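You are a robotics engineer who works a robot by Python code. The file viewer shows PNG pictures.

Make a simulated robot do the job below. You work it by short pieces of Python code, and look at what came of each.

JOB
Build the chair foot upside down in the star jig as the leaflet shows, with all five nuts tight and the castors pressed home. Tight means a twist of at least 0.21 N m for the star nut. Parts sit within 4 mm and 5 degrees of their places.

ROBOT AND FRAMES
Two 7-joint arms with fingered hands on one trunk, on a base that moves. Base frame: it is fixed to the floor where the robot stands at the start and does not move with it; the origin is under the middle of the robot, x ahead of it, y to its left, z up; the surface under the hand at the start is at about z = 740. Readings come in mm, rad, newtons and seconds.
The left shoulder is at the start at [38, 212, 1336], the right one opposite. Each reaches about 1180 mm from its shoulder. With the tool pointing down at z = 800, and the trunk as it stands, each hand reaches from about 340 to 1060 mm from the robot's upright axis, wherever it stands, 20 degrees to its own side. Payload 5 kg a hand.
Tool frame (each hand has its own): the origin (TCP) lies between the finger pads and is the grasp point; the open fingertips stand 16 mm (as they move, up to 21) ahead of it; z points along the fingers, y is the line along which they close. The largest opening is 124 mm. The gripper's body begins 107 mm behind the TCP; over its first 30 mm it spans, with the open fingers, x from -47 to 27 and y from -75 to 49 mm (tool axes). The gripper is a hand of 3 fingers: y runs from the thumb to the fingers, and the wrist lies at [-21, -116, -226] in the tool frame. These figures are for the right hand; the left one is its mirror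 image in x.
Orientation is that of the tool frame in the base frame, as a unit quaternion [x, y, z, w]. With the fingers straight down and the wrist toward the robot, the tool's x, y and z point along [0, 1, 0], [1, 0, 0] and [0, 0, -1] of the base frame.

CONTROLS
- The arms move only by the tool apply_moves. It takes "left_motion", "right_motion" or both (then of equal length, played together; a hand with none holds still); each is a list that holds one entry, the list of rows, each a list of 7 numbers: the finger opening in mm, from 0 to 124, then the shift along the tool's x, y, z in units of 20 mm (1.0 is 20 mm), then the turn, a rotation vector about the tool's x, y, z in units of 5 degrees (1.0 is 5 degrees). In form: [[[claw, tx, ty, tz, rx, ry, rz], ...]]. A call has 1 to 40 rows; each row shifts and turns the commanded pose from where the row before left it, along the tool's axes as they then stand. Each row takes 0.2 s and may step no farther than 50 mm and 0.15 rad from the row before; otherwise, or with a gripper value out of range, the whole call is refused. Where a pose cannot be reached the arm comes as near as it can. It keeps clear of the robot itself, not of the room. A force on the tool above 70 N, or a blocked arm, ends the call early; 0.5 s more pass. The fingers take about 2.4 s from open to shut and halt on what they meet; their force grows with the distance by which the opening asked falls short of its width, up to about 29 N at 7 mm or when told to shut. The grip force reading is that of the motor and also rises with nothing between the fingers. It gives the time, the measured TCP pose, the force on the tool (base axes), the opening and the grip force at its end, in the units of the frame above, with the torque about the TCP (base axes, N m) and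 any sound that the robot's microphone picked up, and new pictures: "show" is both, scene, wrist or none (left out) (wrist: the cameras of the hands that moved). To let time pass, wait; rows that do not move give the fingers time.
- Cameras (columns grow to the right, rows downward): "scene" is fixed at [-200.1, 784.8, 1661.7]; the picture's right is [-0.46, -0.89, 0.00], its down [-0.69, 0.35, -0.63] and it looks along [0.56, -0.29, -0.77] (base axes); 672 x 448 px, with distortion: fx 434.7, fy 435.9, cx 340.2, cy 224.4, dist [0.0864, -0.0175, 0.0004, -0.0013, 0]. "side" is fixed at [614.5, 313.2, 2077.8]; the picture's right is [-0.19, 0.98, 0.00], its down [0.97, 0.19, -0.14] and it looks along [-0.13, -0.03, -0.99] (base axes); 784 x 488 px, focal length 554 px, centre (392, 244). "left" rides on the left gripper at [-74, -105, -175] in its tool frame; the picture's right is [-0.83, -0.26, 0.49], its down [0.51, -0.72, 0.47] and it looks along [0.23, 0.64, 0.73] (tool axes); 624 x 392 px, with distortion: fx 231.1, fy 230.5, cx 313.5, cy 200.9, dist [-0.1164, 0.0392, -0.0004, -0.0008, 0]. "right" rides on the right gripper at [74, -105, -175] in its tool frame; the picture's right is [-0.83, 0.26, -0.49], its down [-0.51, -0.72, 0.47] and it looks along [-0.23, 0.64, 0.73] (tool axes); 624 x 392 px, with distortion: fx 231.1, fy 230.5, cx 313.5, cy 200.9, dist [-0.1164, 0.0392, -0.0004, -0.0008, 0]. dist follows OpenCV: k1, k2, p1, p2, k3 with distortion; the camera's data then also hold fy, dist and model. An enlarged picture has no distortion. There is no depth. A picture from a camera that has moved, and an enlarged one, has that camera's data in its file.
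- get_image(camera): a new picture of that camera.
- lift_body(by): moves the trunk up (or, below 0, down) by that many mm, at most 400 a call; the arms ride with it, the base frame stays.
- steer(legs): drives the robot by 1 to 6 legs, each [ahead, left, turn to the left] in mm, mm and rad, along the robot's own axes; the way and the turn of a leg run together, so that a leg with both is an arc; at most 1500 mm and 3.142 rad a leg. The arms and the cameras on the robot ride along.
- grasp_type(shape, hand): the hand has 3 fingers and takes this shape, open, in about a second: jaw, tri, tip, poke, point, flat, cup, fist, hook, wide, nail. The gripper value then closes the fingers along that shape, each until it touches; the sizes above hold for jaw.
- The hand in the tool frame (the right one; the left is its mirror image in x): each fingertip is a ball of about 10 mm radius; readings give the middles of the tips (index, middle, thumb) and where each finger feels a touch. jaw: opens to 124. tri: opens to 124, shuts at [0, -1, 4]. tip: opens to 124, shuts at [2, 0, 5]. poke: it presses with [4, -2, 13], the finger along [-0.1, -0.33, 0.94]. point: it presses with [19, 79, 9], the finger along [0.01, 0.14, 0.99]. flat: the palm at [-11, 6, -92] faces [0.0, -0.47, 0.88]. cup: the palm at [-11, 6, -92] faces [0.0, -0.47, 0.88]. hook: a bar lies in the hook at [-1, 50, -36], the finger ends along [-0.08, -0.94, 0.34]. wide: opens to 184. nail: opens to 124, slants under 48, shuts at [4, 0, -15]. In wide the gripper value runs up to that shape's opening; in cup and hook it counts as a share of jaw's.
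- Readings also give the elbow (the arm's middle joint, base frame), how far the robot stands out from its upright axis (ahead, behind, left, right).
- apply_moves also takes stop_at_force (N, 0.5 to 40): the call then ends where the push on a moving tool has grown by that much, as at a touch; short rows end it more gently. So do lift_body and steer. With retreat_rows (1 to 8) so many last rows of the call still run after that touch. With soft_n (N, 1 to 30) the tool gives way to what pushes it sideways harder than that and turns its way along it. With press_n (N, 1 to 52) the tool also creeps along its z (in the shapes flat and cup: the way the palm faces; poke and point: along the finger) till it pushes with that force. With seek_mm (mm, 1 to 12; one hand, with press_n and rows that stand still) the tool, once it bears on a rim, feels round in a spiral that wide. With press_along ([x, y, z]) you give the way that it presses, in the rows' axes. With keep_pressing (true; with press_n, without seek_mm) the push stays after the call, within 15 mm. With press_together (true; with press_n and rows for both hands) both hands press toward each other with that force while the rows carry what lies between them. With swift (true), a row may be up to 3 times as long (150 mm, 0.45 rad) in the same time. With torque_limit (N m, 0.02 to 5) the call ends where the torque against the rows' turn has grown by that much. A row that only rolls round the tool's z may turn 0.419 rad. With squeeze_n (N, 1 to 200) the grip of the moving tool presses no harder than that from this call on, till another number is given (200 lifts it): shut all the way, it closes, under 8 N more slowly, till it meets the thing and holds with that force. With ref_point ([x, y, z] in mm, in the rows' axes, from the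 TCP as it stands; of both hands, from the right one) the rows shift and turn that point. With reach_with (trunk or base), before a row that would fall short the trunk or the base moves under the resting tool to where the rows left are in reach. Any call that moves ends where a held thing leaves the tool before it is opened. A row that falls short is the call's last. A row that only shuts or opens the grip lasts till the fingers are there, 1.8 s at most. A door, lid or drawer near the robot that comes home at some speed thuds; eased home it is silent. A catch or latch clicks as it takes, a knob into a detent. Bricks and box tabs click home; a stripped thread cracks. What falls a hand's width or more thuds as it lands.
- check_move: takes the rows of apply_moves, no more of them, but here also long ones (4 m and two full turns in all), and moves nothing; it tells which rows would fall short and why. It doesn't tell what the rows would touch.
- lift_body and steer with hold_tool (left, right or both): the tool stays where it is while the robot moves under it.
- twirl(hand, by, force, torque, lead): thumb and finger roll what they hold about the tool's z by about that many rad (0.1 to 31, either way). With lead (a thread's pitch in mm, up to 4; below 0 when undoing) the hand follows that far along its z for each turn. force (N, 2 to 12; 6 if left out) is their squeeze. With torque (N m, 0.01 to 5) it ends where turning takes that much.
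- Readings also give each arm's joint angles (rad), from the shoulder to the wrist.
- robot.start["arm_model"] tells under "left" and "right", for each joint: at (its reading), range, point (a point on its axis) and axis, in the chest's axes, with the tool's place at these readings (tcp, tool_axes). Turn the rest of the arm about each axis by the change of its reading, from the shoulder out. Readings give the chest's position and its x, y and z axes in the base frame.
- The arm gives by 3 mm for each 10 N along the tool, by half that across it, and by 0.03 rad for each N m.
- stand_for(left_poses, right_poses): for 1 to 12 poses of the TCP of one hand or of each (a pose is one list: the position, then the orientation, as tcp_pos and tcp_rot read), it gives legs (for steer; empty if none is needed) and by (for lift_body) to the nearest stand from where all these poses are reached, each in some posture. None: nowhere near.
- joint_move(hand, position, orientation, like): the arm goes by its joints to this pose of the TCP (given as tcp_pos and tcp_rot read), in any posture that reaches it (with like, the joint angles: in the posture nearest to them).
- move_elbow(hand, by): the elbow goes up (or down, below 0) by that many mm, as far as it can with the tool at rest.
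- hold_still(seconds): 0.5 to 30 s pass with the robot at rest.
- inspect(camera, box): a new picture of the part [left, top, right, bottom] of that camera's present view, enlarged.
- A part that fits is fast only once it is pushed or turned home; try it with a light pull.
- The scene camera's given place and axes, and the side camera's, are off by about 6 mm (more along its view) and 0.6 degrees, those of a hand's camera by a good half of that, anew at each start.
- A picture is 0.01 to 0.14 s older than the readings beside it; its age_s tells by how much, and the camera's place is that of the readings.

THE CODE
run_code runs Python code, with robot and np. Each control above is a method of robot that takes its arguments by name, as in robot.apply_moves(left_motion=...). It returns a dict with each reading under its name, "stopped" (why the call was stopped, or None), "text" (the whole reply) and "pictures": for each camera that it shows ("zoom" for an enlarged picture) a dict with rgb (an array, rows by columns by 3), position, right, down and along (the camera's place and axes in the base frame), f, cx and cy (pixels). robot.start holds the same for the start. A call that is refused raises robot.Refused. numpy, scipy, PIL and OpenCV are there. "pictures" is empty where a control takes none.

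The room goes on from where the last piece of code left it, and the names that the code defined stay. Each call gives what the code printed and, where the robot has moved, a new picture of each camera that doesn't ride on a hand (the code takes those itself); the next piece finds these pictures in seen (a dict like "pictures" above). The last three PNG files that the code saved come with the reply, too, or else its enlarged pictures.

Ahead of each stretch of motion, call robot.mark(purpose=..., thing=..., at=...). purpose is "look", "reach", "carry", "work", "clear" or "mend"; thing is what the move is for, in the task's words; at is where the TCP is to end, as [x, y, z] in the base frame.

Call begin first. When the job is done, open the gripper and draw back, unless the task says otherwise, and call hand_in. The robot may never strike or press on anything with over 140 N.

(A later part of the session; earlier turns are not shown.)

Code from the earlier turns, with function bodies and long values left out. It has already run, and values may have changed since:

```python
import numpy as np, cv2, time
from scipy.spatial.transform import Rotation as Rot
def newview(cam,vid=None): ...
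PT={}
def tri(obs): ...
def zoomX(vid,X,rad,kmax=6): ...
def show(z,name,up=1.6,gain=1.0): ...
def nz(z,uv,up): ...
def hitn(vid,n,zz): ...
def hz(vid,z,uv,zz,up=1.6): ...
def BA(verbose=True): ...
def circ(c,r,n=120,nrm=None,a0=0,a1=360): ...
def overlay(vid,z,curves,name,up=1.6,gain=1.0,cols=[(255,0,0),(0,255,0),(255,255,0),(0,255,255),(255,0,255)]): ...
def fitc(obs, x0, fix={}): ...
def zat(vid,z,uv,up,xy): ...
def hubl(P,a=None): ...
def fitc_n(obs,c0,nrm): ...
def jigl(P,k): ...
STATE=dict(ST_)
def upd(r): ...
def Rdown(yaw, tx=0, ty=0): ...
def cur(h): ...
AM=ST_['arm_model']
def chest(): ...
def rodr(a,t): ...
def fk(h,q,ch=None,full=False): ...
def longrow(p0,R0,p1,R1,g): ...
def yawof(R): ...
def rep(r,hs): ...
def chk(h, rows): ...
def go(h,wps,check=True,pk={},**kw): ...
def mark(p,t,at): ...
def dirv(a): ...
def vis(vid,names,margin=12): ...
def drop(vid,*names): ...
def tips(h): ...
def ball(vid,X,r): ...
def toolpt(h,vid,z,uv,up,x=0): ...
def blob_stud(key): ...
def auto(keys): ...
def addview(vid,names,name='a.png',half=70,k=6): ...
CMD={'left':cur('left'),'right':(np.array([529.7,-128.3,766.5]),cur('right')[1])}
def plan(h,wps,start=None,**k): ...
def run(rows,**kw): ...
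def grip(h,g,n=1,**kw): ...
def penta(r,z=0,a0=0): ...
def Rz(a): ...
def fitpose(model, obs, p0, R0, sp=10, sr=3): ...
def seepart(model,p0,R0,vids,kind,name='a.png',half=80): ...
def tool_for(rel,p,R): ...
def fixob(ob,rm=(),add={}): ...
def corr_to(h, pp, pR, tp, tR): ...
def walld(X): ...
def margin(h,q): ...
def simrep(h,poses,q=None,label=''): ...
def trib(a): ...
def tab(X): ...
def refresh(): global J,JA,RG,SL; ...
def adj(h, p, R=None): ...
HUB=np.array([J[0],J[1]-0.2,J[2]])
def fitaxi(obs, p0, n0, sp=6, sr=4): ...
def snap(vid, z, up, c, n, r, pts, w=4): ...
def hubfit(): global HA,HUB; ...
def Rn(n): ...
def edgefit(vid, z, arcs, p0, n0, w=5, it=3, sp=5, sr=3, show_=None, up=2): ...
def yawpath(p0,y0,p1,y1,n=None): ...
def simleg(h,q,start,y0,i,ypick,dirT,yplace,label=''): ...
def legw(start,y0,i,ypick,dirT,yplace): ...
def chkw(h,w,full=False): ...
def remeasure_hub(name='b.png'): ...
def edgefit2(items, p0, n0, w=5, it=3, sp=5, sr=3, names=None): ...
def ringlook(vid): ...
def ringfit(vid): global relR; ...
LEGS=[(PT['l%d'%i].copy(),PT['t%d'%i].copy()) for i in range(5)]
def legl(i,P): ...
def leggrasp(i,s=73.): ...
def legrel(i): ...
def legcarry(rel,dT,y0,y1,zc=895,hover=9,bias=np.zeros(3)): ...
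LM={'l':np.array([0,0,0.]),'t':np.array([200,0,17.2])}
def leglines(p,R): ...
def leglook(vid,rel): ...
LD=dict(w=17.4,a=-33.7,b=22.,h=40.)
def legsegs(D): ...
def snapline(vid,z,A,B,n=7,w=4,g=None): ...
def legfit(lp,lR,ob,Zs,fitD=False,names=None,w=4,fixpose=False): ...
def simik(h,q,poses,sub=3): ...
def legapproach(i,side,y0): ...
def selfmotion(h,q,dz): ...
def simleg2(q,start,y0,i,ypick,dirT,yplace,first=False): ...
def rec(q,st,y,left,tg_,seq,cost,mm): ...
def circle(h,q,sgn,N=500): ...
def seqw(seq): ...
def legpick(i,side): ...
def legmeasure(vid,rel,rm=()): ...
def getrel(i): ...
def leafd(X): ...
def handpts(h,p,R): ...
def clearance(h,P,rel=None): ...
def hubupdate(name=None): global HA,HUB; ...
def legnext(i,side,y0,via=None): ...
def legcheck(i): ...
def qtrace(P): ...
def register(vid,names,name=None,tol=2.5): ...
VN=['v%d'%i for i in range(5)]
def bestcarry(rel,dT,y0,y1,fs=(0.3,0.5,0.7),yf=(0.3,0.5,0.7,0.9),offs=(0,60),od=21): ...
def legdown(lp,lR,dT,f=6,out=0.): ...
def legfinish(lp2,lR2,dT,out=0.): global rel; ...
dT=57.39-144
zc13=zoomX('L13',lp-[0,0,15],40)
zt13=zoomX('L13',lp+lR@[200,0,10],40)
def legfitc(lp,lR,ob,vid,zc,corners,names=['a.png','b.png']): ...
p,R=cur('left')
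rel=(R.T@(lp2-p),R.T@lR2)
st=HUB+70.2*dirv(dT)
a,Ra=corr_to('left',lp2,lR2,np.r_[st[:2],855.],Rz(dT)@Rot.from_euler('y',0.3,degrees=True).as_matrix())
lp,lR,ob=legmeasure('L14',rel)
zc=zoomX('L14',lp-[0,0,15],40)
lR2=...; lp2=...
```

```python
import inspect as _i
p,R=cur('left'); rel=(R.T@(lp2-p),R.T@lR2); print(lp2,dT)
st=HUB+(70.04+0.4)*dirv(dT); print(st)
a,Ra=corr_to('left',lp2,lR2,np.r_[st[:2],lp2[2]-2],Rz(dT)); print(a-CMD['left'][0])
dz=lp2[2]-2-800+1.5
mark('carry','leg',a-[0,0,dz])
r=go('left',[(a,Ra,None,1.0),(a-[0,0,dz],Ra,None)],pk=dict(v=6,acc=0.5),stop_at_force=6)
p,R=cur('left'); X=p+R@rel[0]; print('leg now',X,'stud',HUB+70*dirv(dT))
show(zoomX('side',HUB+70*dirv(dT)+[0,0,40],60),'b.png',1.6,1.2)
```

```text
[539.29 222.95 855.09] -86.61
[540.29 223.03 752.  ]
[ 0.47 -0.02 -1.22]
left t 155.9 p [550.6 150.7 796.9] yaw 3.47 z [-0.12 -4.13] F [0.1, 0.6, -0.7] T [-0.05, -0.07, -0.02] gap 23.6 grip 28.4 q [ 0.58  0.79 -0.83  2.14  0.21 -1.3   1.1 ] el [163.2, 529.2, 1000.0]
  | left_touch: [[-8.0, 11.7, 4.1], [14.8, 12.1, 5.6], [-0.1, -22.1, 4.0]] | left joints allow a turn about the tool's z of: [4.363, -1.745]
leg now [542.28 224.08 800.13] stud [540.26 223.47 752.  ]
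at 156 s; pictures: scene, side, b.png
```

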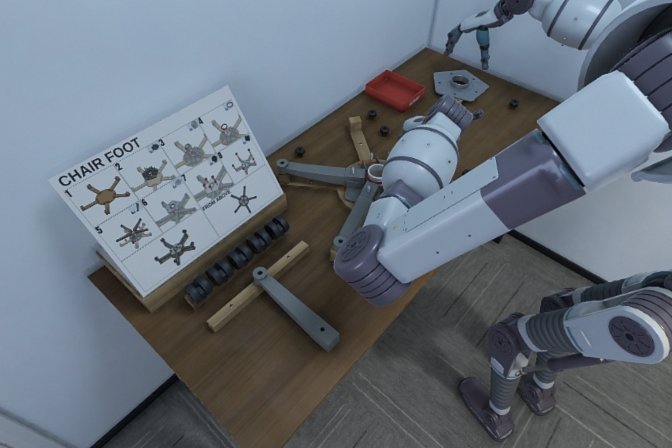

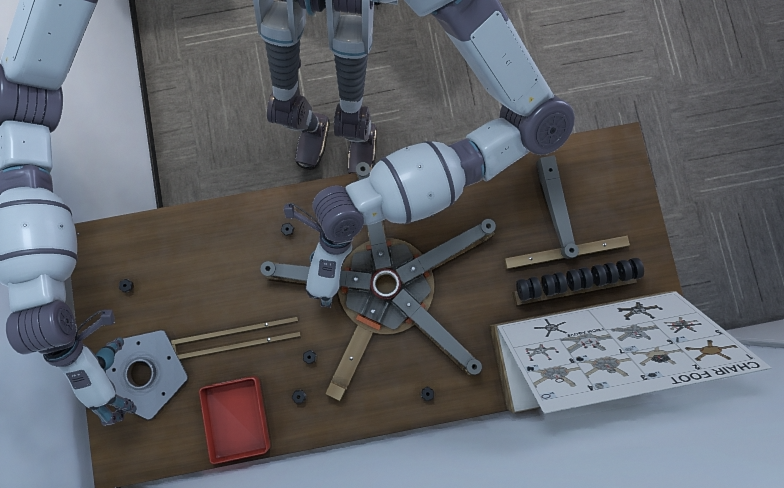

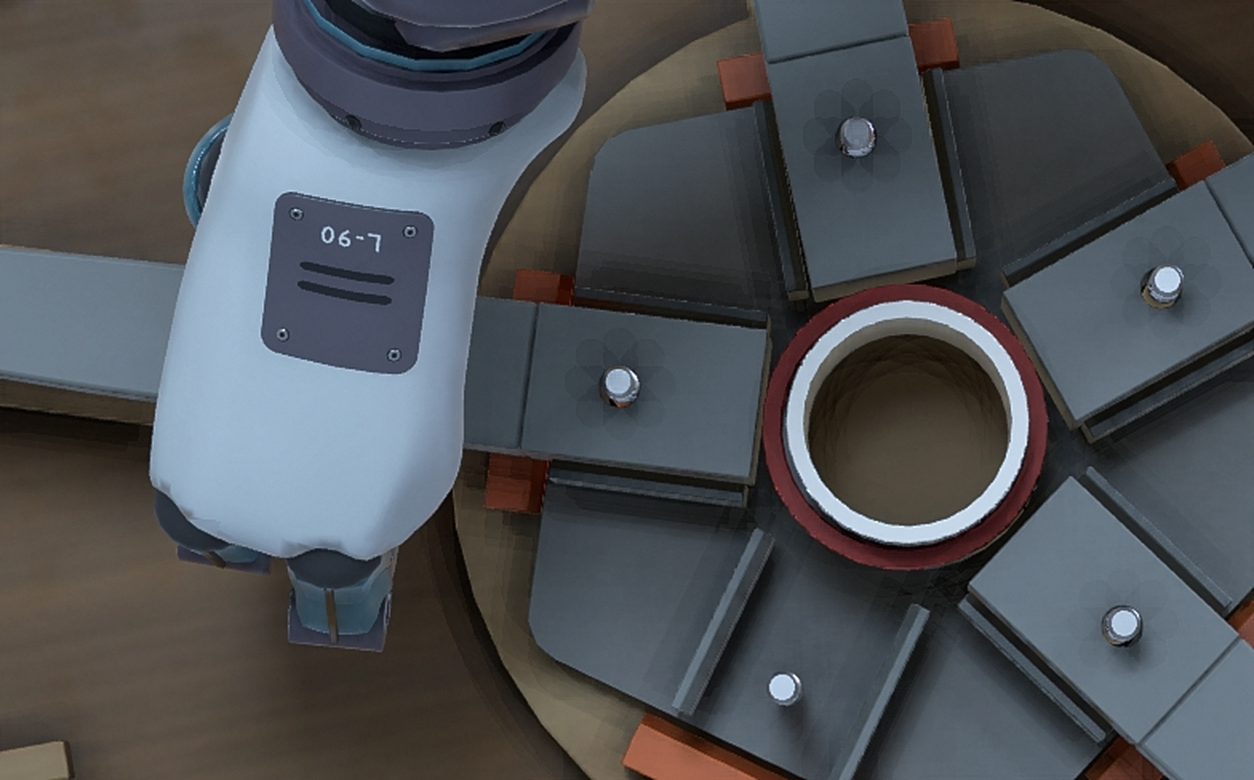

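```python
print(LEGS[2]); print(LM.keys() if hasattr(LM,'keys') else LM)
a,b=LEGS[2]
z=zoomX('side',(a+b)/2,125); overlay('side',z,[np.array([a,b]),circ(a,5),circ(b,5.5)],'a.png',1.6)
```

```text
(array([192.1 , 631.78, 779.87]), array([378.8 , 704.01, 797.12]))
dict_keys(['l', 't'])
at 156 s; pictures: a.png
```

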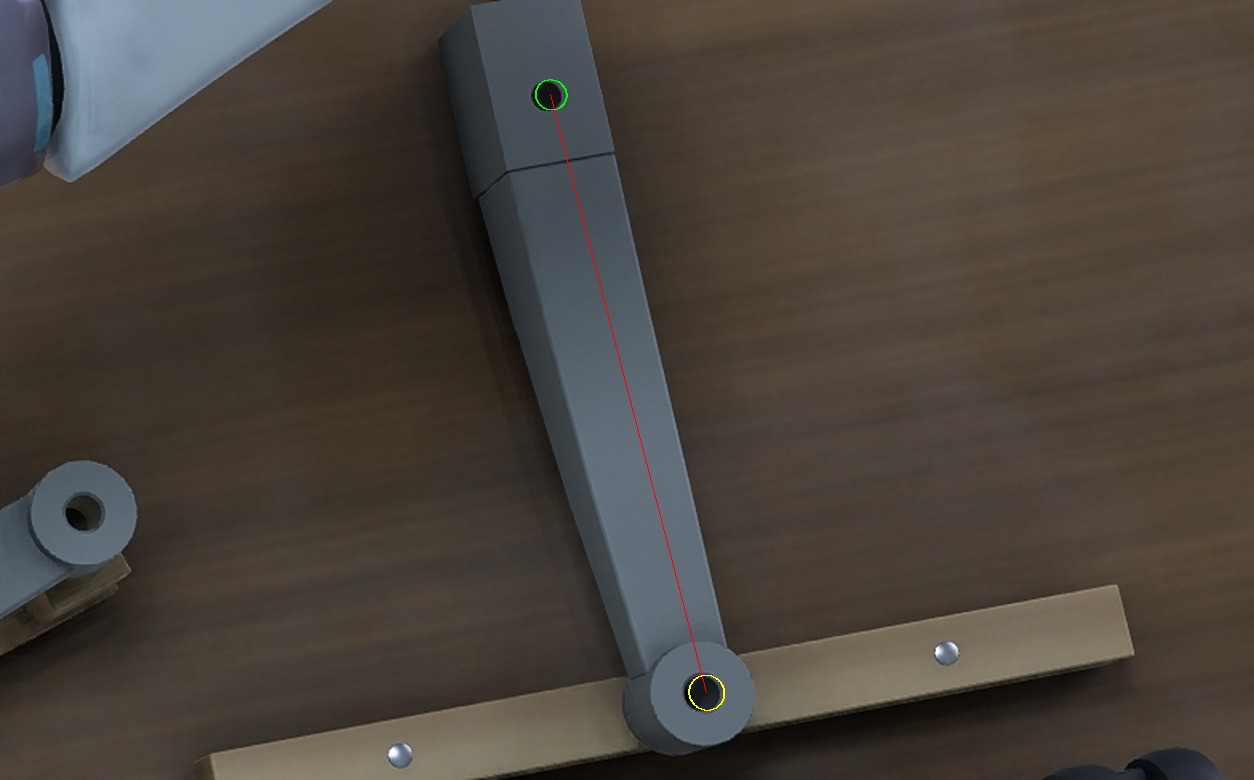

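```python
a,b=LEGS[2]; d=np.degrees(np.arctan2(*(b-a)[1::-1]))
ob=seepart(LM,a,Rz(d),['side'],'hole',name='c.png')
Xs={n:hitn('side',xy,(a if n=='l' else b)[2]) for v,n,xy in ob}; print(Xs,LEGS[2])
if len(Xs)==2 and np.linalg.norm(Xs['l']-a)<2.5 and np.linalg.norm(Xs['t']-b)<2.5: LEGS[2]=(Xs['l'],Xs['t'])
ok=legnext(2,1,3.5); print(ok)
```

```text
{'l': array([192.67, 630.3 , 779.87]), 't': array([379.33, 702.49, 797.12])} (array([192.1 , 631.78, 779.87]), array([378.8 , 704.01, 797.12]))
left t 157.3 p [549.2 149.4 795.3] yaw 3.47 z [-0.28 -4.14] F [0.4, 0.3, -0.4] T [0.03, 0.01, -0.01] gap 48.7 grip 0.1 q [ 0.58  0.78 -0.83  2.14  0.21 -1.3   1.1 ] el [163.2, 529.2, 1000.0]
  | left_mean force: [0.27, 0.08, 0.65] | right_mean force: [-0.11, -0.17, 0.11] | left joints allow a turn about the tool's z of: [4.363, -1.745]
every row is in reach (165, 'leaflet', 0, 9)
 side wall: elbow 1157 wrist 731; back wall wrist 496; elbow zmin 1004; joint margin 0.08 (j7); err 0.1 end q [-0.13  1.82 -0.64  2.12  0.82 -1.18  2.91] elbow [ 104.  681. 1413.]
left t 161.8 p [257.8 661.7 804.4] yaw 111.56 z [-0.2  -0.16] F [-0.2, -0.5, 0.5] T [0.02, 0.02, 0.04] gap 45.0 grip 0.0 q [-0.06  1.81 -0.69  2.12  0.82 -1.19  2.89] el [97.8, 682.4, 1412.8]
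  | left joints allow a turn about the tool's z of: [1.92, -0.349]
True
at 162 s; pictures: scene, side, c.png
```

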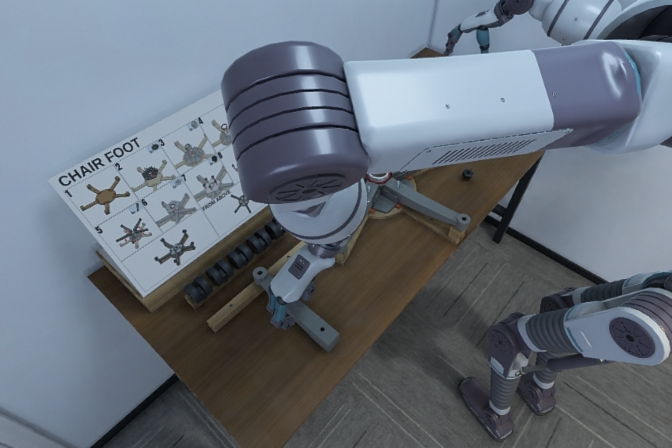

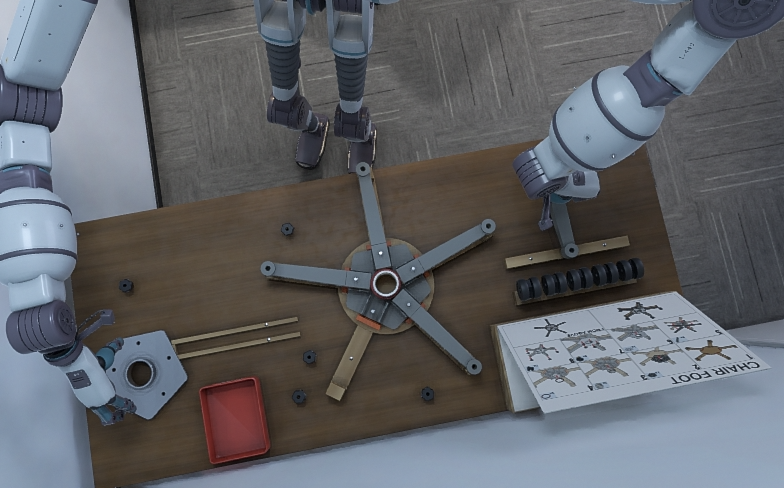

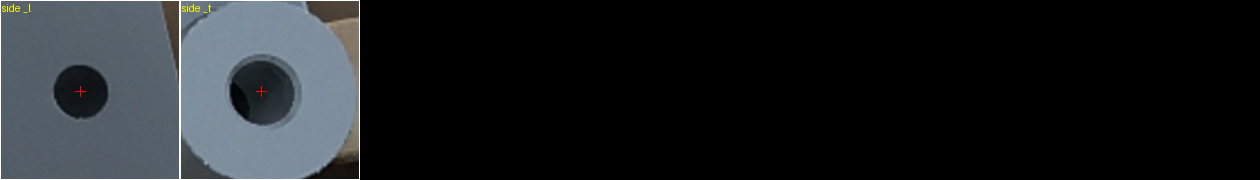

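```python
hubupdate()
newview('left','L15')
Xc=np.array([430,735,790.])
show(zoomX('side',Xc,150),'a.png',1.6,1.5)
z=zoomX('L15',Xc,150); show(z,'b.png',1.6,1.5)
show(zoomX('scene',Xc,150),'c.png',1.6,1.5)
```

```text
hub [536.04 293.31 752.  ] 57.28 (0, 1, 2, 3, 4)
at 162 s; pictures: a.png, b.png, c.png
```

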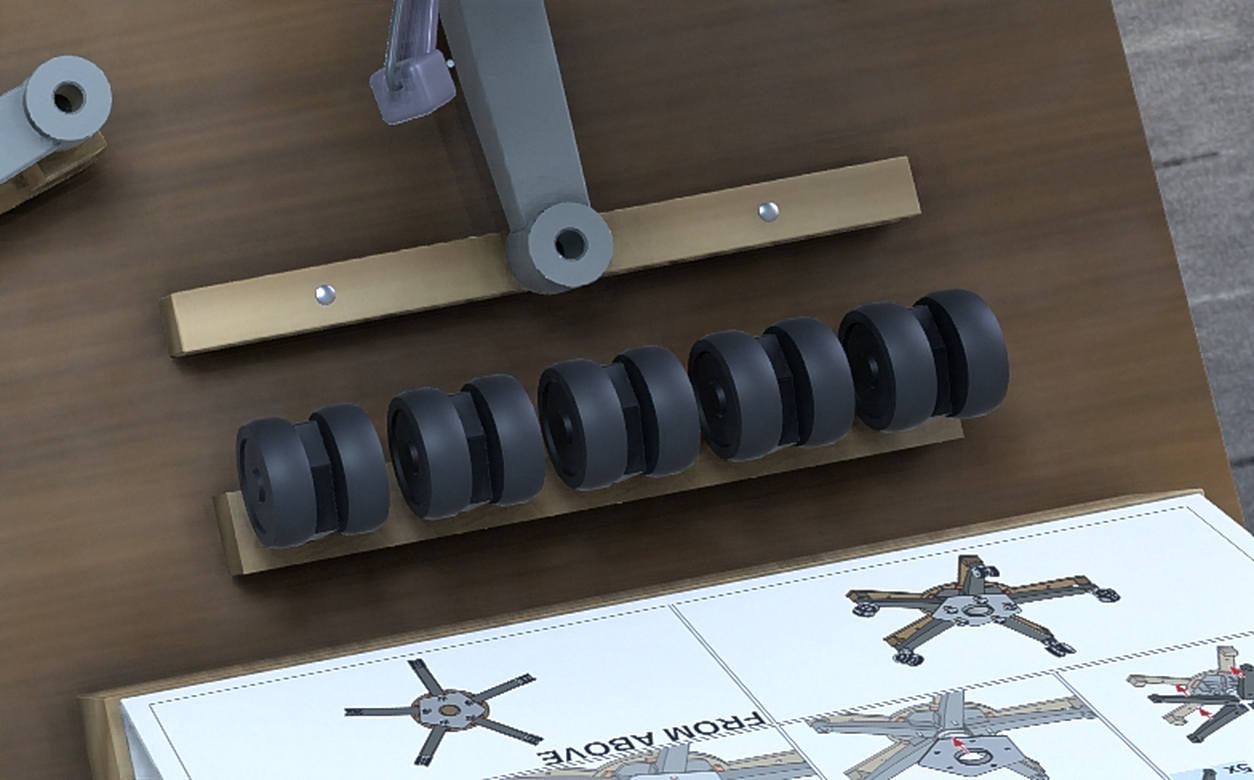

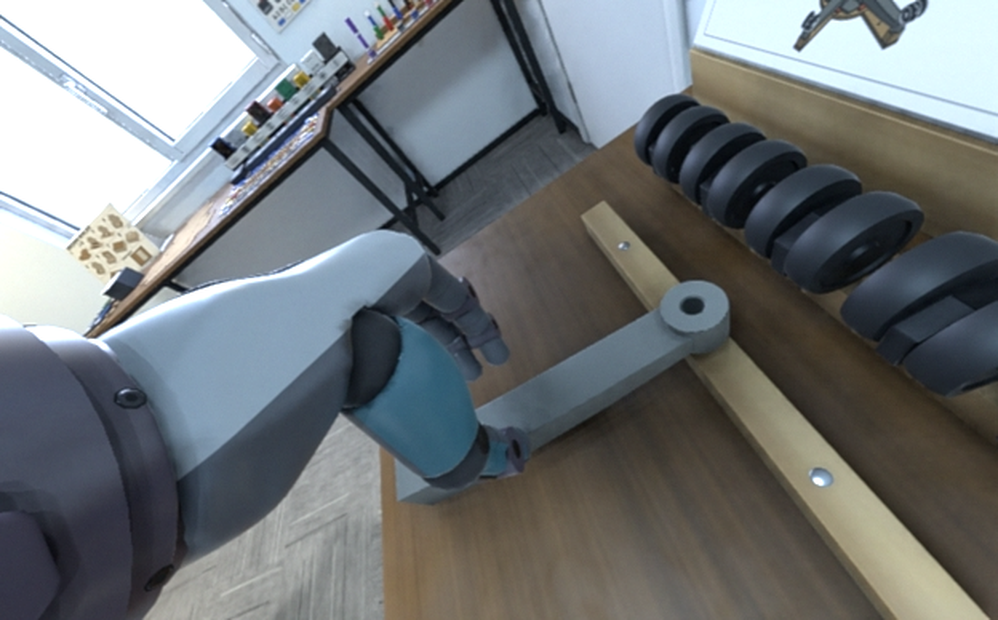

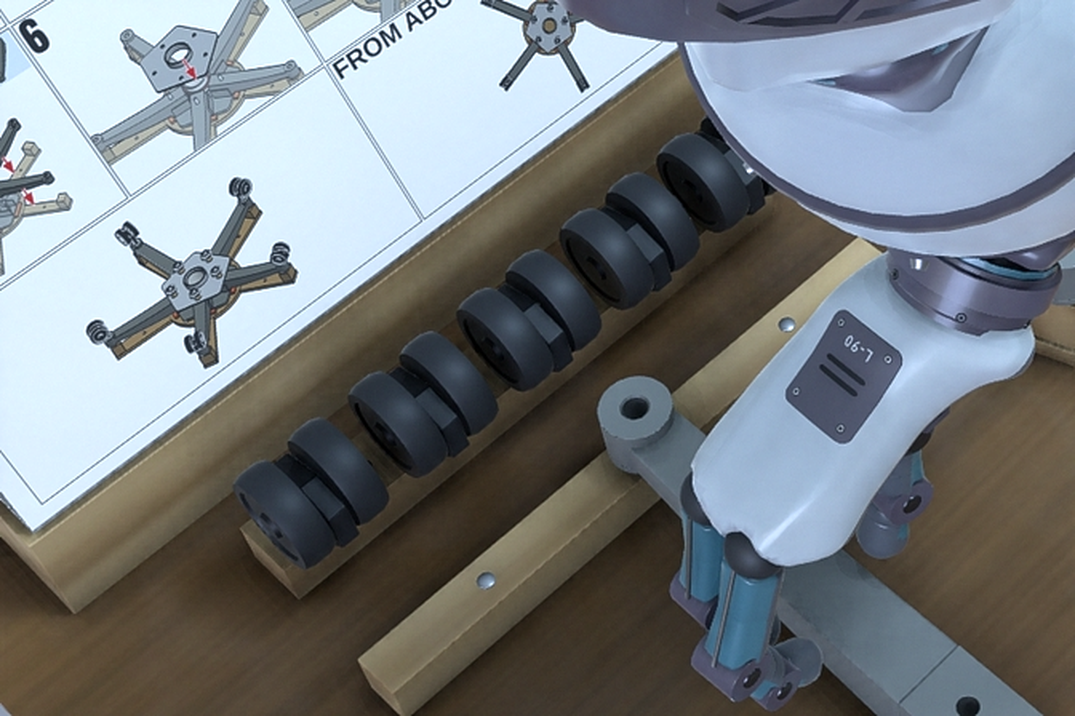

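```python
print({k:np.round(v,1) for k,v in PT.items()})
register('L15',[k for k in PT if k[0] in 'srk'])
CZ={}
Cs=[np.array([470,625,795.])+(np.array([385,850,795.])-np.array([470,625,795.]))*k/4 for k in range(5)]
for vid in ['side','scene','L15']:
    for k in range(5):
        try: CZ[vid,k]=zoomX(vid,Cs[k],55)
        except Exception as e: print(vid,k,e)
rel=legpick(2,1)
```

```text
{'h0': array([ 797.7, -173.4,  753.9]), 'h1': array([ 779.1, -253.5,  748.6]), 'h2': array([ 849.5, -296. ,  745.5]), 'h3': array([ 911.8, -242.1,  748.6]), 'h4': array([ 879.7, -166.3,  754. ]), 'k1': array([411.7, 619.9, 766.4]), 'l2': array([192.5, 631. , 779.9]), 'l3': array([170.7, 686.9, 779.8]), 'l4': array([148.7, 742.8, 779.9]), 'n1': array([ 653.2, -309. ,  768.2]), 'n2': array([450.4,  36.3, 768.2]), 'n3': array([734.4, 149.6, 768.2]), 'n4': array([826.7, 143.9, 768.2]), 'n5': array([765.3, 434.1, 768.2]), 'r1': array([681.4,  32.4, 749.9]), 'r2': array([715. ,  45.5, 749.9]), 's0': array([360.3, 223.8, 751.5]), 's1': array([416.9, 440. , 751.5]), 's2': array([639.8, 453. , 751.5]), 's3': array([721.3, 245.1, 751.5]), 's4': array([548.5, 103.3, 751.5]), 't0': array([422.7, 591.9, 797.1]), 't1': array([400.8, 647.9, 797.1]), 't2': array([378.9, 703.8, 797.1]), 't3': array([357. , 759.7, 797.1]), 't4': array([335.2, 815.6, 797.1]), 'k2': array([346.2, 787.7, 766.4]), 'l0': array([236.3, 519. , 779.9]), 'l1': array([214.4, 574.9, 779.9]), 'u0': array([ 591.1, -132.3,  806. ]), 'u4': array([536.8, -70.7, 806.1]), 'u1': array([ 549.3, -203.4,  806. ]), 'u2': array([ 468.9, -185.4,  806. ]), 'u3': array([ 461.2, -103.2,  806. ]), 'v0': array([603.8, 275.5, 818. ]), 'v1': array([540. , 223.4, 818. ]), 'v2': array([470.8, 267.9, 818. ]), 'v3': array([491.7, 347.5, 818. ]), 'v4': array([573.9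, 352.2, 818. ])}
registered L15 1 [-0.64  0.31  0.29  0.19  0.4   0.01] max res 0.2
leg in tool [-3.01 -5.78 27.89] thumb -32.8
left t 163.5 p [260.3 660.6 776.4] yaw 111.56 z [-0.2  -0.16] F [-0.1, 0.2, 0.2] T [0.02, 0.01, 0.0] gap 45.0 grip 0.0 q [-0.07  1.72 -0.66  2.08  0.78 -1.24  2.86] el [84.7, 688.7, 1370.3]
  | left joints allow a turn about the tool's z of: [1.92, -0.349]
left t 164.7 p [261.8 658.  776. ] yaw 111.56 z [-0.23 -0.04] F [0.3, -0.9, -0.3] T [0.03, -0.03, -0.02] gap 29.2 grip 28.2 q [-0.07  1.72 -0.66  2.08  0.78 -1.24  2.87] el [84.5, 690.5, 1369.8]
  | left_mean force: [-0.09, -0.09, 0.26] | left_touch: [[-7.9, 15.5, 4.5], [16.0, 16.0, 4.5], [-0.7, -18.2, 2.3]] | right_mean force: [-0.22, -0.03, 0.2] | left joints allow a turn about the tool's z of: [1.92, -0.349]
[[-9.5, 21.8, 5.5], [15.4, 24.1, 4.0], [-0.3, -25.9, 3.2]]
rel [74.48 -0.44 -3.57]
at 165 s; pictures: scene, side, 666_zoom.png, 667_zoom.png, 668_zoom.png
```

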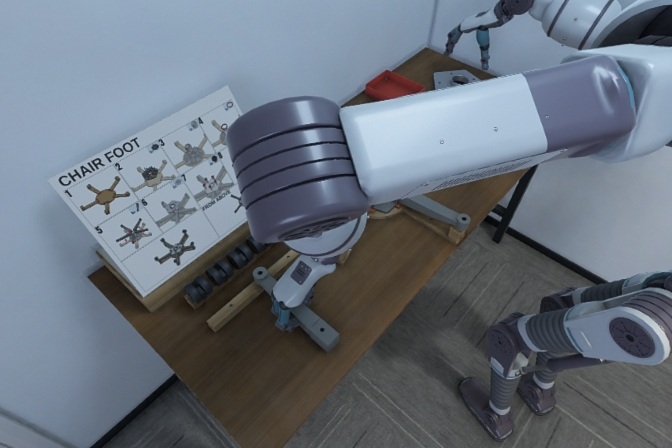

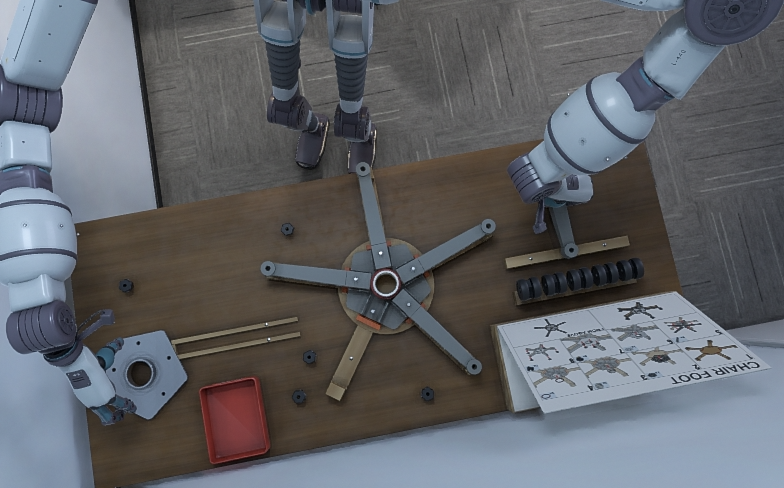

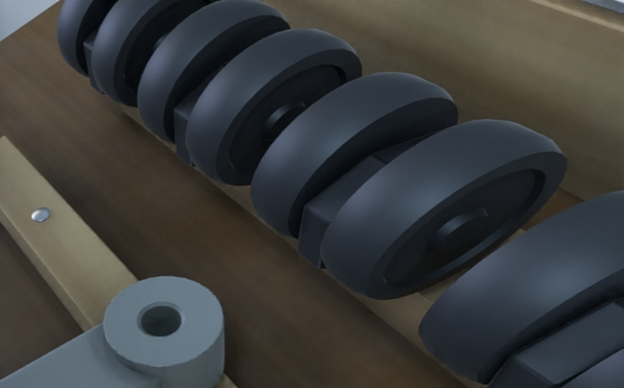

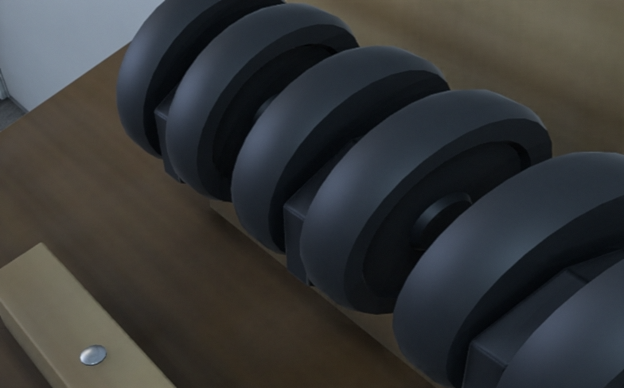

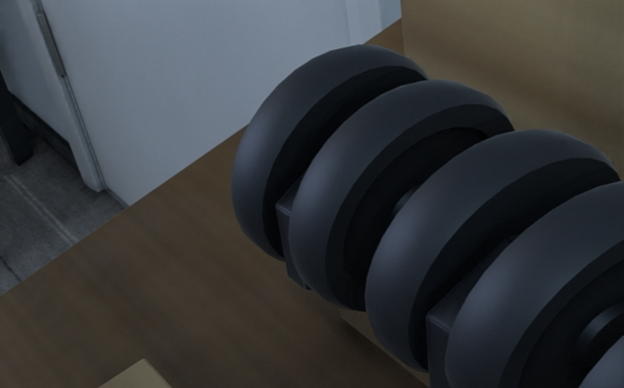

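```python
dT=HA-72
out,tp=bestcarry(rel,dT,111.4,dT+90,fs=(0.4,0.55,0.7),yf=(0.4,0.6,0.8,1.0),offs=(0,-40,-80))
print(tp)
```

```text
[ 33.9    0.7    0.6  -80.    26.08   0.03] [-1.1   2.52  0.81  1.82  1.17 -1.44  2.63] [ 442.  469. 1381.] (95, 'leaflet', 9, 1)
[ 34.01   0.7    0.4  -40.    25.65   0.04] [-1.1   2.52  0.81  1.82  1.17 -1.44  2.62] [ 442.  470. 1379.] (78, 'leaflet', 9, 9)
[34.26  0.7   0.4   0.   25.69  0.03] [-1.12  2.5   0.84  1.82  1.15 -1.46  2.61] [ 439.  476. 1371.] (59, 'leaflet', 9, 9)
[ 34.78   0.7    0.8  -40.    26.57   0.02] [-1.13  2.5   0.85  1.82  1.15 -1.47  2.61] [ 438.  478. 1369.] (87, 'leaflet', 9, 8)
[676.01 257.54 863.13]
at 165 s; pictures: none, as the robot has not moved
```

```python
print([(j['range']) for j in robot.start['arm_model']['left']['joints']] if 'joints' in robot.start['arm_model']['left'] else robot.start['arm_model']['left'])
rl,PL=out[0][8],out[0][9]
o=simik('left',STATE['left_joint angles'],PL)
for q,x in zip(PL,o): print(q[0].round(),round(yawof(q[1])),np.round(x[0],2),np.round(x[1][3]),np.round(x[2],1) if len(x)>2 else '')
print(chk('left',rl))
```

```text
{'at': [-0.15115, 0.89535, 0.70895, 2.50141, 1.02346, -1.55073, 0.3927], 'range': [[-1.15192, 2.96706], [-0.40143, 2.56563], [-2.56563, 2.56563], [0.03491, 2.51327], [-2.86234, 2.86234], [-2.00713, 2.00713], [-3.00197, 3.00197]], 'point': [[20.0, 127.9, 0.0], [20.0, 211.7, 0.0], [6.5, 323.7, -88.7], [4.6, 599.7, -281.8], [106.9, 574.1, -181.0], [277.9, 459.2, 37.4], [321.9, 459.2, 4.4]], 'axis': [[0.0, -1.0, 0.0], [0.9886, 0.0, -0.1506], [0.0942, -0.7805, 0.6181], [0.5545, -0.4745, -0.6837], [-0.5695, 0.3827, -0.7275], [-0.2296, -0.9239, -0.3062], [-0.8005, 0.0003, 0.5993]], 'slides': [False, False, False, False, False, False, False], 'tcp': [451.9, 437.8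, -146.9], 'tool_axes': [[0.0002, 1.0, -0.0001], [0.9604, -0.0002, 0.2786], [0.2786, -0.0002, -0.9604]], 'ax': array([[ 0.  , -1.  ,  0.  ],
       [ 0.99,  0.  , -0.15],
       [ 0.09, -0.78,  0.62],
       [ 0.55, -0.47, -0.68],
       [-0.57,  0.38, -0.73],
       [-0.23, -0.92, -0.31],
       [-0.8 ,  0.  ,  0.6 ]]), 'pt': array([[  20. ,  127.9,    0. ],
       [  20. ,  211.7,    0. ],
       [   6.5,  323.7,  -88.7],
       [   4.6,  599.7, -281.8],
       [ 106.9,  574.1, -181. ],
       [ 277.9,  459.2,   37.4],
       [ 321.9,  459.2,    4.4]]), 'rg': array([[-1.15,  2.97],
       [-0.4 ,  2.57],
       [-2.57,  2.57],
       [ 0.03,  2.51],
       [-2.86,  2.86],
       [-2.01,  2.01],
       [-3.  ,  3.  ]])}
[265. 661. 789.] 111 [-0.06  1.76 -0.67  2.1   0.79 -1.22  2.87] [  90.  686. 1386.] 0.0
[265. 661. 815.] 111 [-0.05  1.83 -0.69  2.14  0.83 -1.19  2.89] [ 100.  680. 1419.] 0.0
[265. 660. 852.] 111 [-0.02  1.93 -0.72  2.19  0.88 -1.15  2.9 ] [ 111.  668. 1465.] 0.0
[274. 647. 884.] 110 [ 0.01  2.   -0.71  2.25  0.93 -1.15  2.89] [ 115.  657. 1495.] 0.0
[294. 618. 895.] 108 [-0.    1.98 -0.62  2.29  0.94 -1.24  2.88] [ 117.  660. 1486.] 0.0
[315. 587. 895.] 106 [-0.05  1.91 -0.5   2.31  0.94 -1.35  2.86] [ 117.  669. 1456.] 0.0
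[336. 556. 895.] 104 [-0.12  1.81 -0.33  2.32  0.92 -1.49  2.82] [ 111.  680. 1410.] 0.0
[357. 525. 895.] 102 [-0.46  1.84  0.02  2.33  0.97 -1.52  2.87] [ 155.  673. 1403.] 8.1
[379. 495. 895.] 100 [-0.62  1.91  0.19  2.33  0.98 -1.52  2.9 ] [ 193.  661. 1406.] 0.0
[400. 464. 895.] 98 [-0.73  2.02  0.3   2.32  1.03 -1.5   2.96] [ 242.  639. 1416.] 0.0
[421. 433. 895.] 95 [-0.87  2.04  0.48  2.31  1.04 -1.56  2.95] [ 266.  630. 1397.] 0.0
[444. 404. 895.] 93 [-0.91  2.14  0.54  2.28  1.09 -1.54  2.97] [ 305.  606. 1402.] 0.0
[470. 377. 895.] 91 [-0.94  2.22  0.58  2.24  1.12 -1.53  2.97] [ 338.  581. 1406.] 0.0
[498. 353. 895.] 89 [-0.96  2.29  0.63  2.2   1.15 -1.52  2.95] [ 366.  556. 1408.] 0.0
[528. 331. 895.] 86 [-0.98  2.36  0.66  2.14  1.18 -1.5   2.91] [ 388.  533. 1409.] 0.0
[561. 312. 895.] 84 [-1.    2.42  0.69  2.07  1.2  -1.48  2.86] [ 407.  512. 1410.] 0.0
[594. 296. 895.] 81 [-1.01  2.47  0.72  2.    1.21 -1.47  2.8 ] [ 422.  492. 1409.] 0.0
[628. 280. 895.] 79 [-1.03  2.52  0.74  1.92  1.23 -1.45  2.73] [ 436.  472. 1408.] 0.0
[662. 264. 894.] 77 [-1.1   2.52  0.84  1.84  1.19 -1.49  2.64] [ 443.  468. 1382.] 0.0
[676. 258. 876.] 76 [-1.1   2.52  0.83  1.82  1.18 -1.46  2.62] [ 442.  469. 1381.] 18.5
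[676. 258. 863.] 76 [-1.1   2.52  0.81  1.82  1.17 -1.44  2.63] [ 442.  469. 1381.] 26.1
every row is in reach
at 165 s; pictures: scene, side
```

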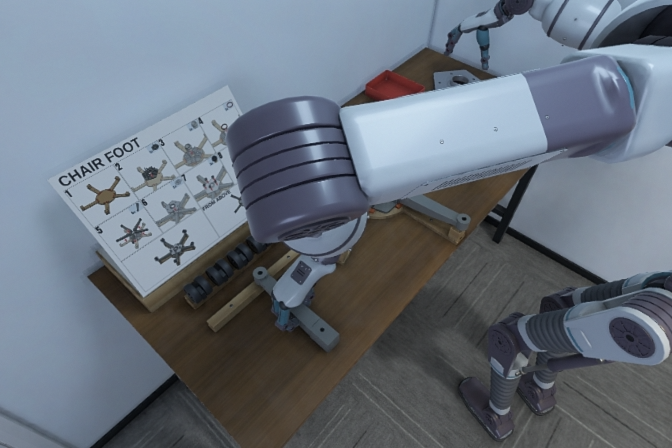

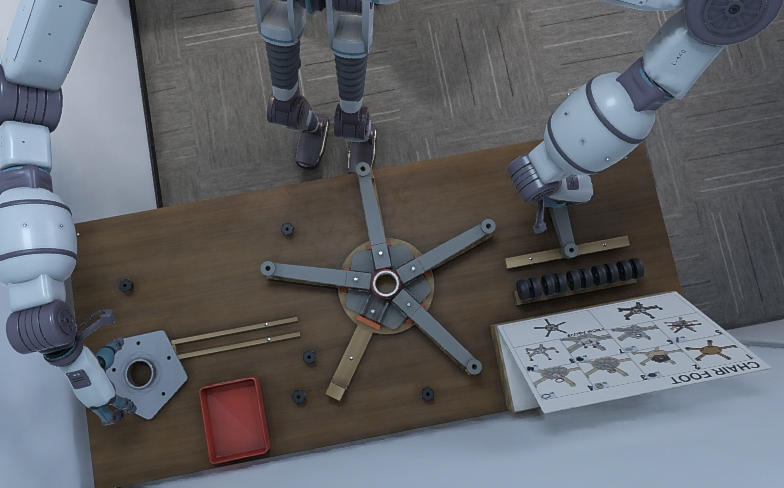

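```python
def selfmotion(h,q,pose_,steps=60,ds=0.05):
    out=[]; ch=chest(); rg=AM[h]['rg']
    for sg in (1,-1):
        qq=np.array(q,float); prev=None
        for i in range(steps):
            for it in range(4):
                p,R,P,A=fk(h,qq,ch,True); Jm=np.r_[np.cross(A,p-P).T/1000,A.T]
                e=np.r_[(pose_[0]-p)/1000,Rot.from_matrix(pose_[1]@R.T).as_rotvec()]; qq=qq+np.linalg.pinv(Jm)@e
            n=np.linalg.svd(Jm)[2][-1]
            if prev is None: n=n*np.sign(n[2])*sg
            elif n@prev<0: n=-n
            prev=n; out.append((sg*i,qq.copy(),P[3].copy(),margin(h,qq))); qq=qq+n*ds
    out.sort(key=lambda x:x[0]); return out
for zz in (863,796):
    S=selfmotion('left',out[0][6],(np.r_[tp[:2],zz],PL[-1][1]),steps=80)
    for s in S[::8]:
        if s[3][0]>-0.1: print(zz,s[0],s[1].round(2),s[2].round(),np.round(s[3],2))
out2,tp=bestcarry(rel,dT,111.4,dT+90,fs=(0.3,0.45,0.6),yf=(1.0,1.3,1.6,2.0),offs=(0,-40,40))
```

```text
863 0 [-1.14  2.57  0.82  1.77  1.18 -1.43  2.63] [ 456.  448. 1368.] [-0.01  2.  ]
796 0 [-1.24  2.61  0.8   1.68  1.13 -1.37  2.67] [ 467.  431. 1324.] [-0.09  1.  ]
[36.27  0.6   1.    0.   28.6   0.04] [-1.09  2.52  0.79  1.83  1.18 -1.43  2.63] [ 442.  469. 1385.] (76, 'leaflet', 9, 8)
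[ 36.35   0.6    1.   -40.    28.43   0.03] [-1.07  2.53  0.77  1.83  1.19 -1.41  2.63] [ 444.  465. 1390.] (95, 'leaflet', 9, 1)
[36.38  0.3   1.    0.   28.05  0.02] [-1.13  2.49  0.85  1.83  1.15 -1.47  2.61] [ 437.  479. 1369.] (91, 'leaflet', 9, 8)
[36.47  0.3   1.   40.   28.79  0.05] [-1.1   2.51  0.81  1.83  1.17 -1.44  2.62] [ 440.  473. 1380.] (65, 'leaflet', 9, 8)
at 165 s; pictures: none, as the robot has not moved
```

```python
p,R=CMD['left']
S=selfmotion('left',STATE['left_joint angles'],(p,R),steps=60)
for s in S[::4]:
    if s[3][0]>-0.2: print(s[0],s[1].round(2),s[2].round(),np.round(s[3],2))
def allsol(h,pose_,n=60):
    rg=AM[h]['rg']; rng=np.random.default_rng(0); sols=[]
    for i in range(n):
        q0=rng.uniform(rg[:,0]*0.8,rg[:,1]*0.8)
        o=simik(h,q0,[pose_]*12)
        q,P,e=o[-1]; pp,RR,_,_=fk(h,q,chest(),True)
        if e<0.5 and np.linalg.norm(Rot.from_matrix(RR.T@pose_[1]).as_rotvec())<0.01: sols.append((q,P[3],margin(h,q)))
    return sols
so=allsol('left',(np.r_[tp[:2],796],PL[-1][1]))
so.sort(key=lambda s:s[1][2])
for s in so: print(s[0].round(2),s[1].round(),np.round(s[2],2))
rl=out[0][8]+[[0,0,0,0.7,0,0,0]]*5
print(robot.check_move(left_motion=[[[float(x) for x in q] for q in rl]])['text'])
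```

```text
-59 [ 2.1   1.76 -2.61  2.08  0.66 -1.45  2.61] [ -24.  685. 1285.] [-0.04  3.  ]
-55 [ 1.95  1.72 -2.49  2.08  0.68 -1.42  2.65] [  -9.  688. 1299.] [0.07 3.  ]
-51 [ 1.8   1.7  -2.37  2.08  0.7  -1.4   2.68] [   2.  690. 1309.] [0.2 3. ]
-47 [ 1.65  1.68 -2.24  2.08  0.71 -1.38  2.7 ] [  10.  691. 1316.] [0.3 7. ]
-43 [ 1.5   1.67 -2.1   2.08  0.71 -1.37  2.71] [  17.  691. 1322.] [0.29 7.  ]
-39 [ 1.36  1.67 -1.97  2.08  0.72 -1.36  2.73] [  22.  691. 1326.] [0.28 7.  ]
-35 [ 1.21  1.66 -1.83  2.08  0.73 -1.35  2.74] [  28.  692. 1330.] [0.26 7.  ]
-31 [ 1.07  1.66 -1.7   2.08  0.73 -1.34  2.75] [  32.  692. 1334.] [0.25 7.  ]
-27 [ 0.92  1.66 -1.56  2.08  0.74 -1.33  2.76] [  37.  692. 1338.] [0.24 7.  ]
-23 [ 0.78  1.66 -1.42  2.08  0.74 -1.32  2.77] [  42.  692. 1341.] [0.23 7.  ]
-19 [ 0.63  1.66 -1.29  2.08  0.74 -1.31  2.78] [  47.  692. 1345.] [0.22 7.  ]
-15 [ 0.48  1.67 -1.15  2.08  0.75 -1.3   2.79] [  52.  691. 1348.] [0.21 7.  ]
-11 [ 0.34  1.67 -1.02  2.08  0.75 -1.29  2.81] [  58.  691. 1353.] [0.2 7. ]
-7 [ 0.19  1.69 -0.89  2.08  0.76 -1.27  2.82] [  66.  690. 1358.] [0.18 7.  ]
-3 [ 0.04  1.7  -0.75  2.08  0.77 -1.25  2.84] [  75.  689. 1364.] [0.16 7.  ]
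0 [-0.07  1.72 -0.66  2.08  0.78 -1.24  2.86] [  84.  688. 1369.] [0.14 7.  ]
4 [-0.22  1.76 -0.54  2.08  0.79 -1.2   2.9 ] [ 102.  686. 1379.] [0.1 7. ]
8 [-0.36  1.82 -0.45  2.08  0.8  -1.15  2.95] [ 128.  680. 1393.] [0.05 7.  ]
12 [-0.5   1.9  -0.38  2.08  0.82 -1.08  3.03] [ 165.  669. 1410.] [-0.03  7.  ]
16 [-0.6   2.01 -0.36  2.08  0.83 -0.99  3.12] [ 209.  651. 1425.] [-0.12  7.  ]
[ 0.61  0.13 -0.26  1.68  2.67  1.9  -1.77] [220. 266. 891.] [0.11 6.  ]
[ 0.58 -0.28  0.15  1.68 -0.91 -1.61  1.02] [206.  85. 901.] [0.12 2.  ]
[ 0.6  -0.37  0.24  1.68 -0.99 -1.53  0.96] [210.  47. 915.] [0.03 2.  ]
[ 1.49  0.7  -1.73  1.68 -2.34  1.71 -0.71] [ 400.  493. 1186.] [0.3 6. ]
[ 1.66  0.66 -1.97  1.68 -2.21  1.6  -0.61] [ 427.  480. 1239.] [0.41 6.  ]
every row is in reach
left fingertips at the last pose, as now bent (base frame): [[689.0, 277.0, 788.0], [666.0, 285.0, 789.0], [669.0, 233.0, 790.0]]
at 165 s; pictures: scene, side
```

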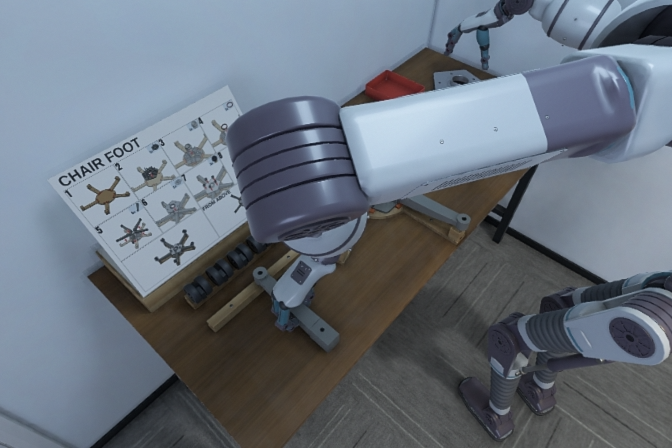

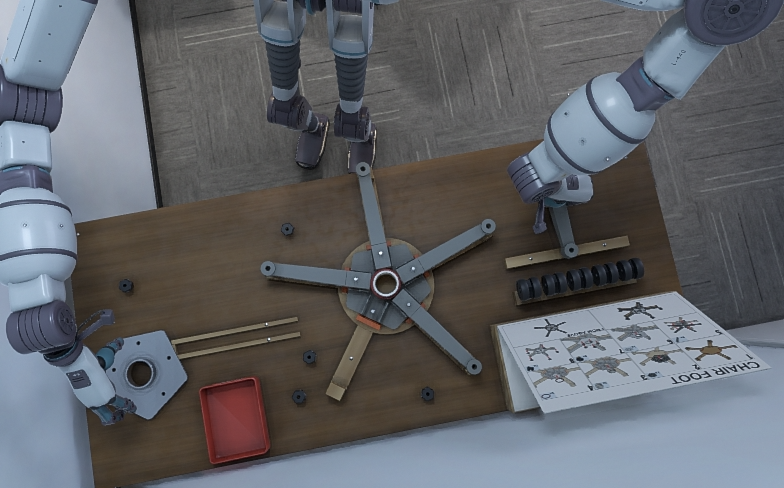

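```python
Rt=PL[-1][1]
for ex in ([0,0,-200],[100,-100,-200],[0,-200,-70]):
    e=Rt.T@np.array(ex,float)/20/8
    rl=out[0][8]+[[0,*e,0,0,0]]*8
    print(ex,robot.check_move(left_motion=[[[float(x) for x in q] for q in rl]])['text'][:600])
q1=[s for s in S if s[0]==-39][0][1]
for k in range(4):
    o=simik('left',q1,out[k][9]); Q=np.array([x[0] for x in o]); print(Q[-1].round(2),max(x[2] for x in o),min(margin('left',q) for q in Q),np.abs(np.diff(Q,axis=0)).sum())
```

```text
[0, 0, -200] every row is in reach
left fingertips at the last pose, as now bent (base frame): [[690.0, 277.0, 658.0], [666.0, 285.0, 659.0], [669.0, 232.0, 660.0]]
[100, -100, -200] every row is in reach
left fingertips at the last pose, as now bent (base frame): [[790.0, 177.0, 659.0], [766.0, 185.0, 660.0], [770.0, 133.0, 661.0]]
[0, -200, -70] every row is in reach
left fingertips at the last pose, as now bent (base frame): [[691.0, 77.0, 789.0], [667.0, 85.0, 790.0], [670.0, 33.0, 791.0]]
[ 1.58  0.74 -1.72  1.77  0.87 -1.78  2.43] 3.845739391318657e-07 (np.float64(0.097484916698517), 6) 4.0932573477439345
[ 1.59  0.74 -1.74  1.77  0.88 -1.77  2.43] 3.6317905237893914e-07 (np.float64(0.09885919130814669), 6) 4.187437124348094
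[ 1.59  0.74 -1.73  1.77  0.87 -1.77  2.43] 3.5159679319195467e-07 (np.float64(0.1206606727310433), 6) 4.000918620439999
[ 1.57  0.74 -1.7   1.77  0.86 -1.79  2.42] 3.5490455982037317e-07 (np.float64(0.14701611576957463), 6) 3.632369738722119
at 165 s; pictures: scene, side
```

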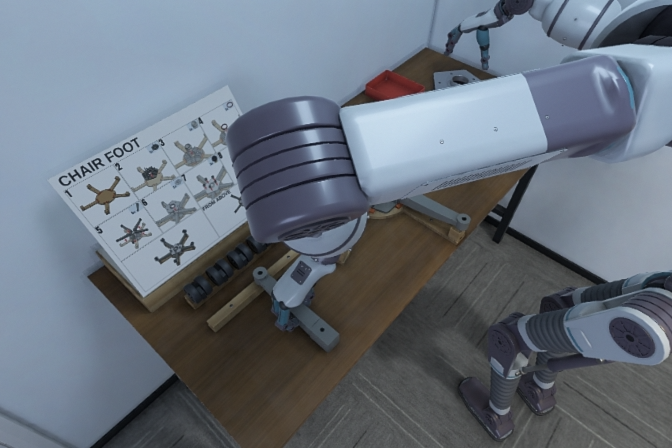

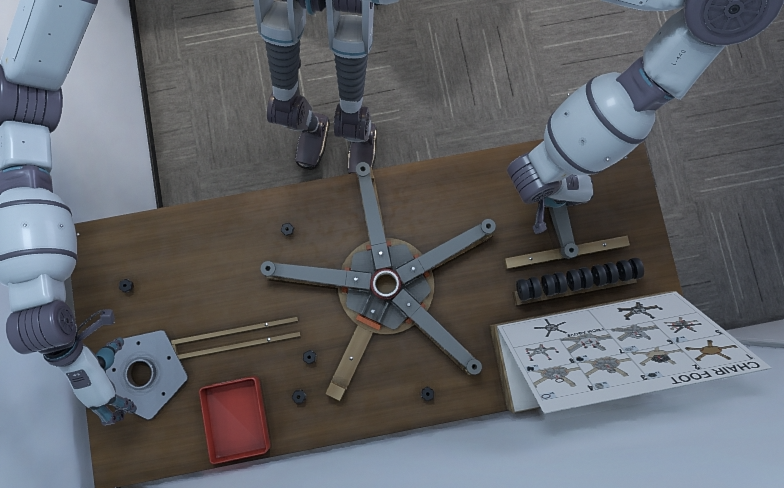

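```python
mark('carry','leg',tp)
r=upd(robot.move_elbow(hand='left',by=-45)); rep(r,['left']); print(r['text'][:300])
print(cur('left')[0]-CMD['left'][0])
out,tp=bestcarry(rel,dT,111.4,dT+90,fs=(0.4,0.55,0.7),yf=(0.4,0.6,0.8),offs=(0,-40))
```

```text
left t 168.9 p [260.5 658.1 775.2] yaw 111.56 z [-0.34 -0.06] F [-0.1, -0.6, -2.5] T [0.0, -0.02, -0.02] gap 26.9 grip 28.3 q [ 1.27  1.66 -1.9   2.07  0.73 -1.35  2.74] el [26.4, 693.6, 1328.5]
  | left_touch: [[-8.3, 15.7, 4.9], [14.7, 16.7, 3.9], [0.6, -18.4, 3.5]]
t: 168.9
left_tcp_pos: [260.5, 658.1, 775.2]
left_tcp_rot: [-0.187, 0.982, 0.0, -0.003]
left_wrist_force: [-0.1, -0.6, -2.5]
left_torque: [0.0, -0.02, -0.02]
left_finger_gap: 26.9
left_grip_force: 28.3
left_shape: jaw
left_fingertips: [[-8.6, 21.5, 4.7], [15.4, 24.1, 4.0], [-0.3, -25.5, 3.3]]
left_t
[-4.02 -2.69 -1.4 ]
[3.5  0.7  0.8  0.   0.   0.15] [ 1.51  0.74 -1.64  1.76  0.82 -1.81  2.39] [ 393.  508. 1205.] (68, 'leaflet', 9, 9)
[3.55 0.55 0.8  0.   0.   0.15] [ 1.5   0.74 -1.63  1.76  0.81 -1.82  2.38] [ 392.  508. 1202.] (74, 'leaflet', 9, 8)
[3.6  0.4  0.6  0.   0.   0.14] [ 1.5   0.74 -1.63  1.76  0.82 -1.82  2.39] [ 392.  508. 1203.] (73, 'leaflet', 9, 9)
[3.63 0.55 0.6  0.   0.   0.14] [ 1.51  0.74 -1.64  1.76  0.82 -1.81  2.39] [ 393.  508. 1206.] (67, 'leaflet', 9, 9)
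at 169 s; pictures: scene, side
```

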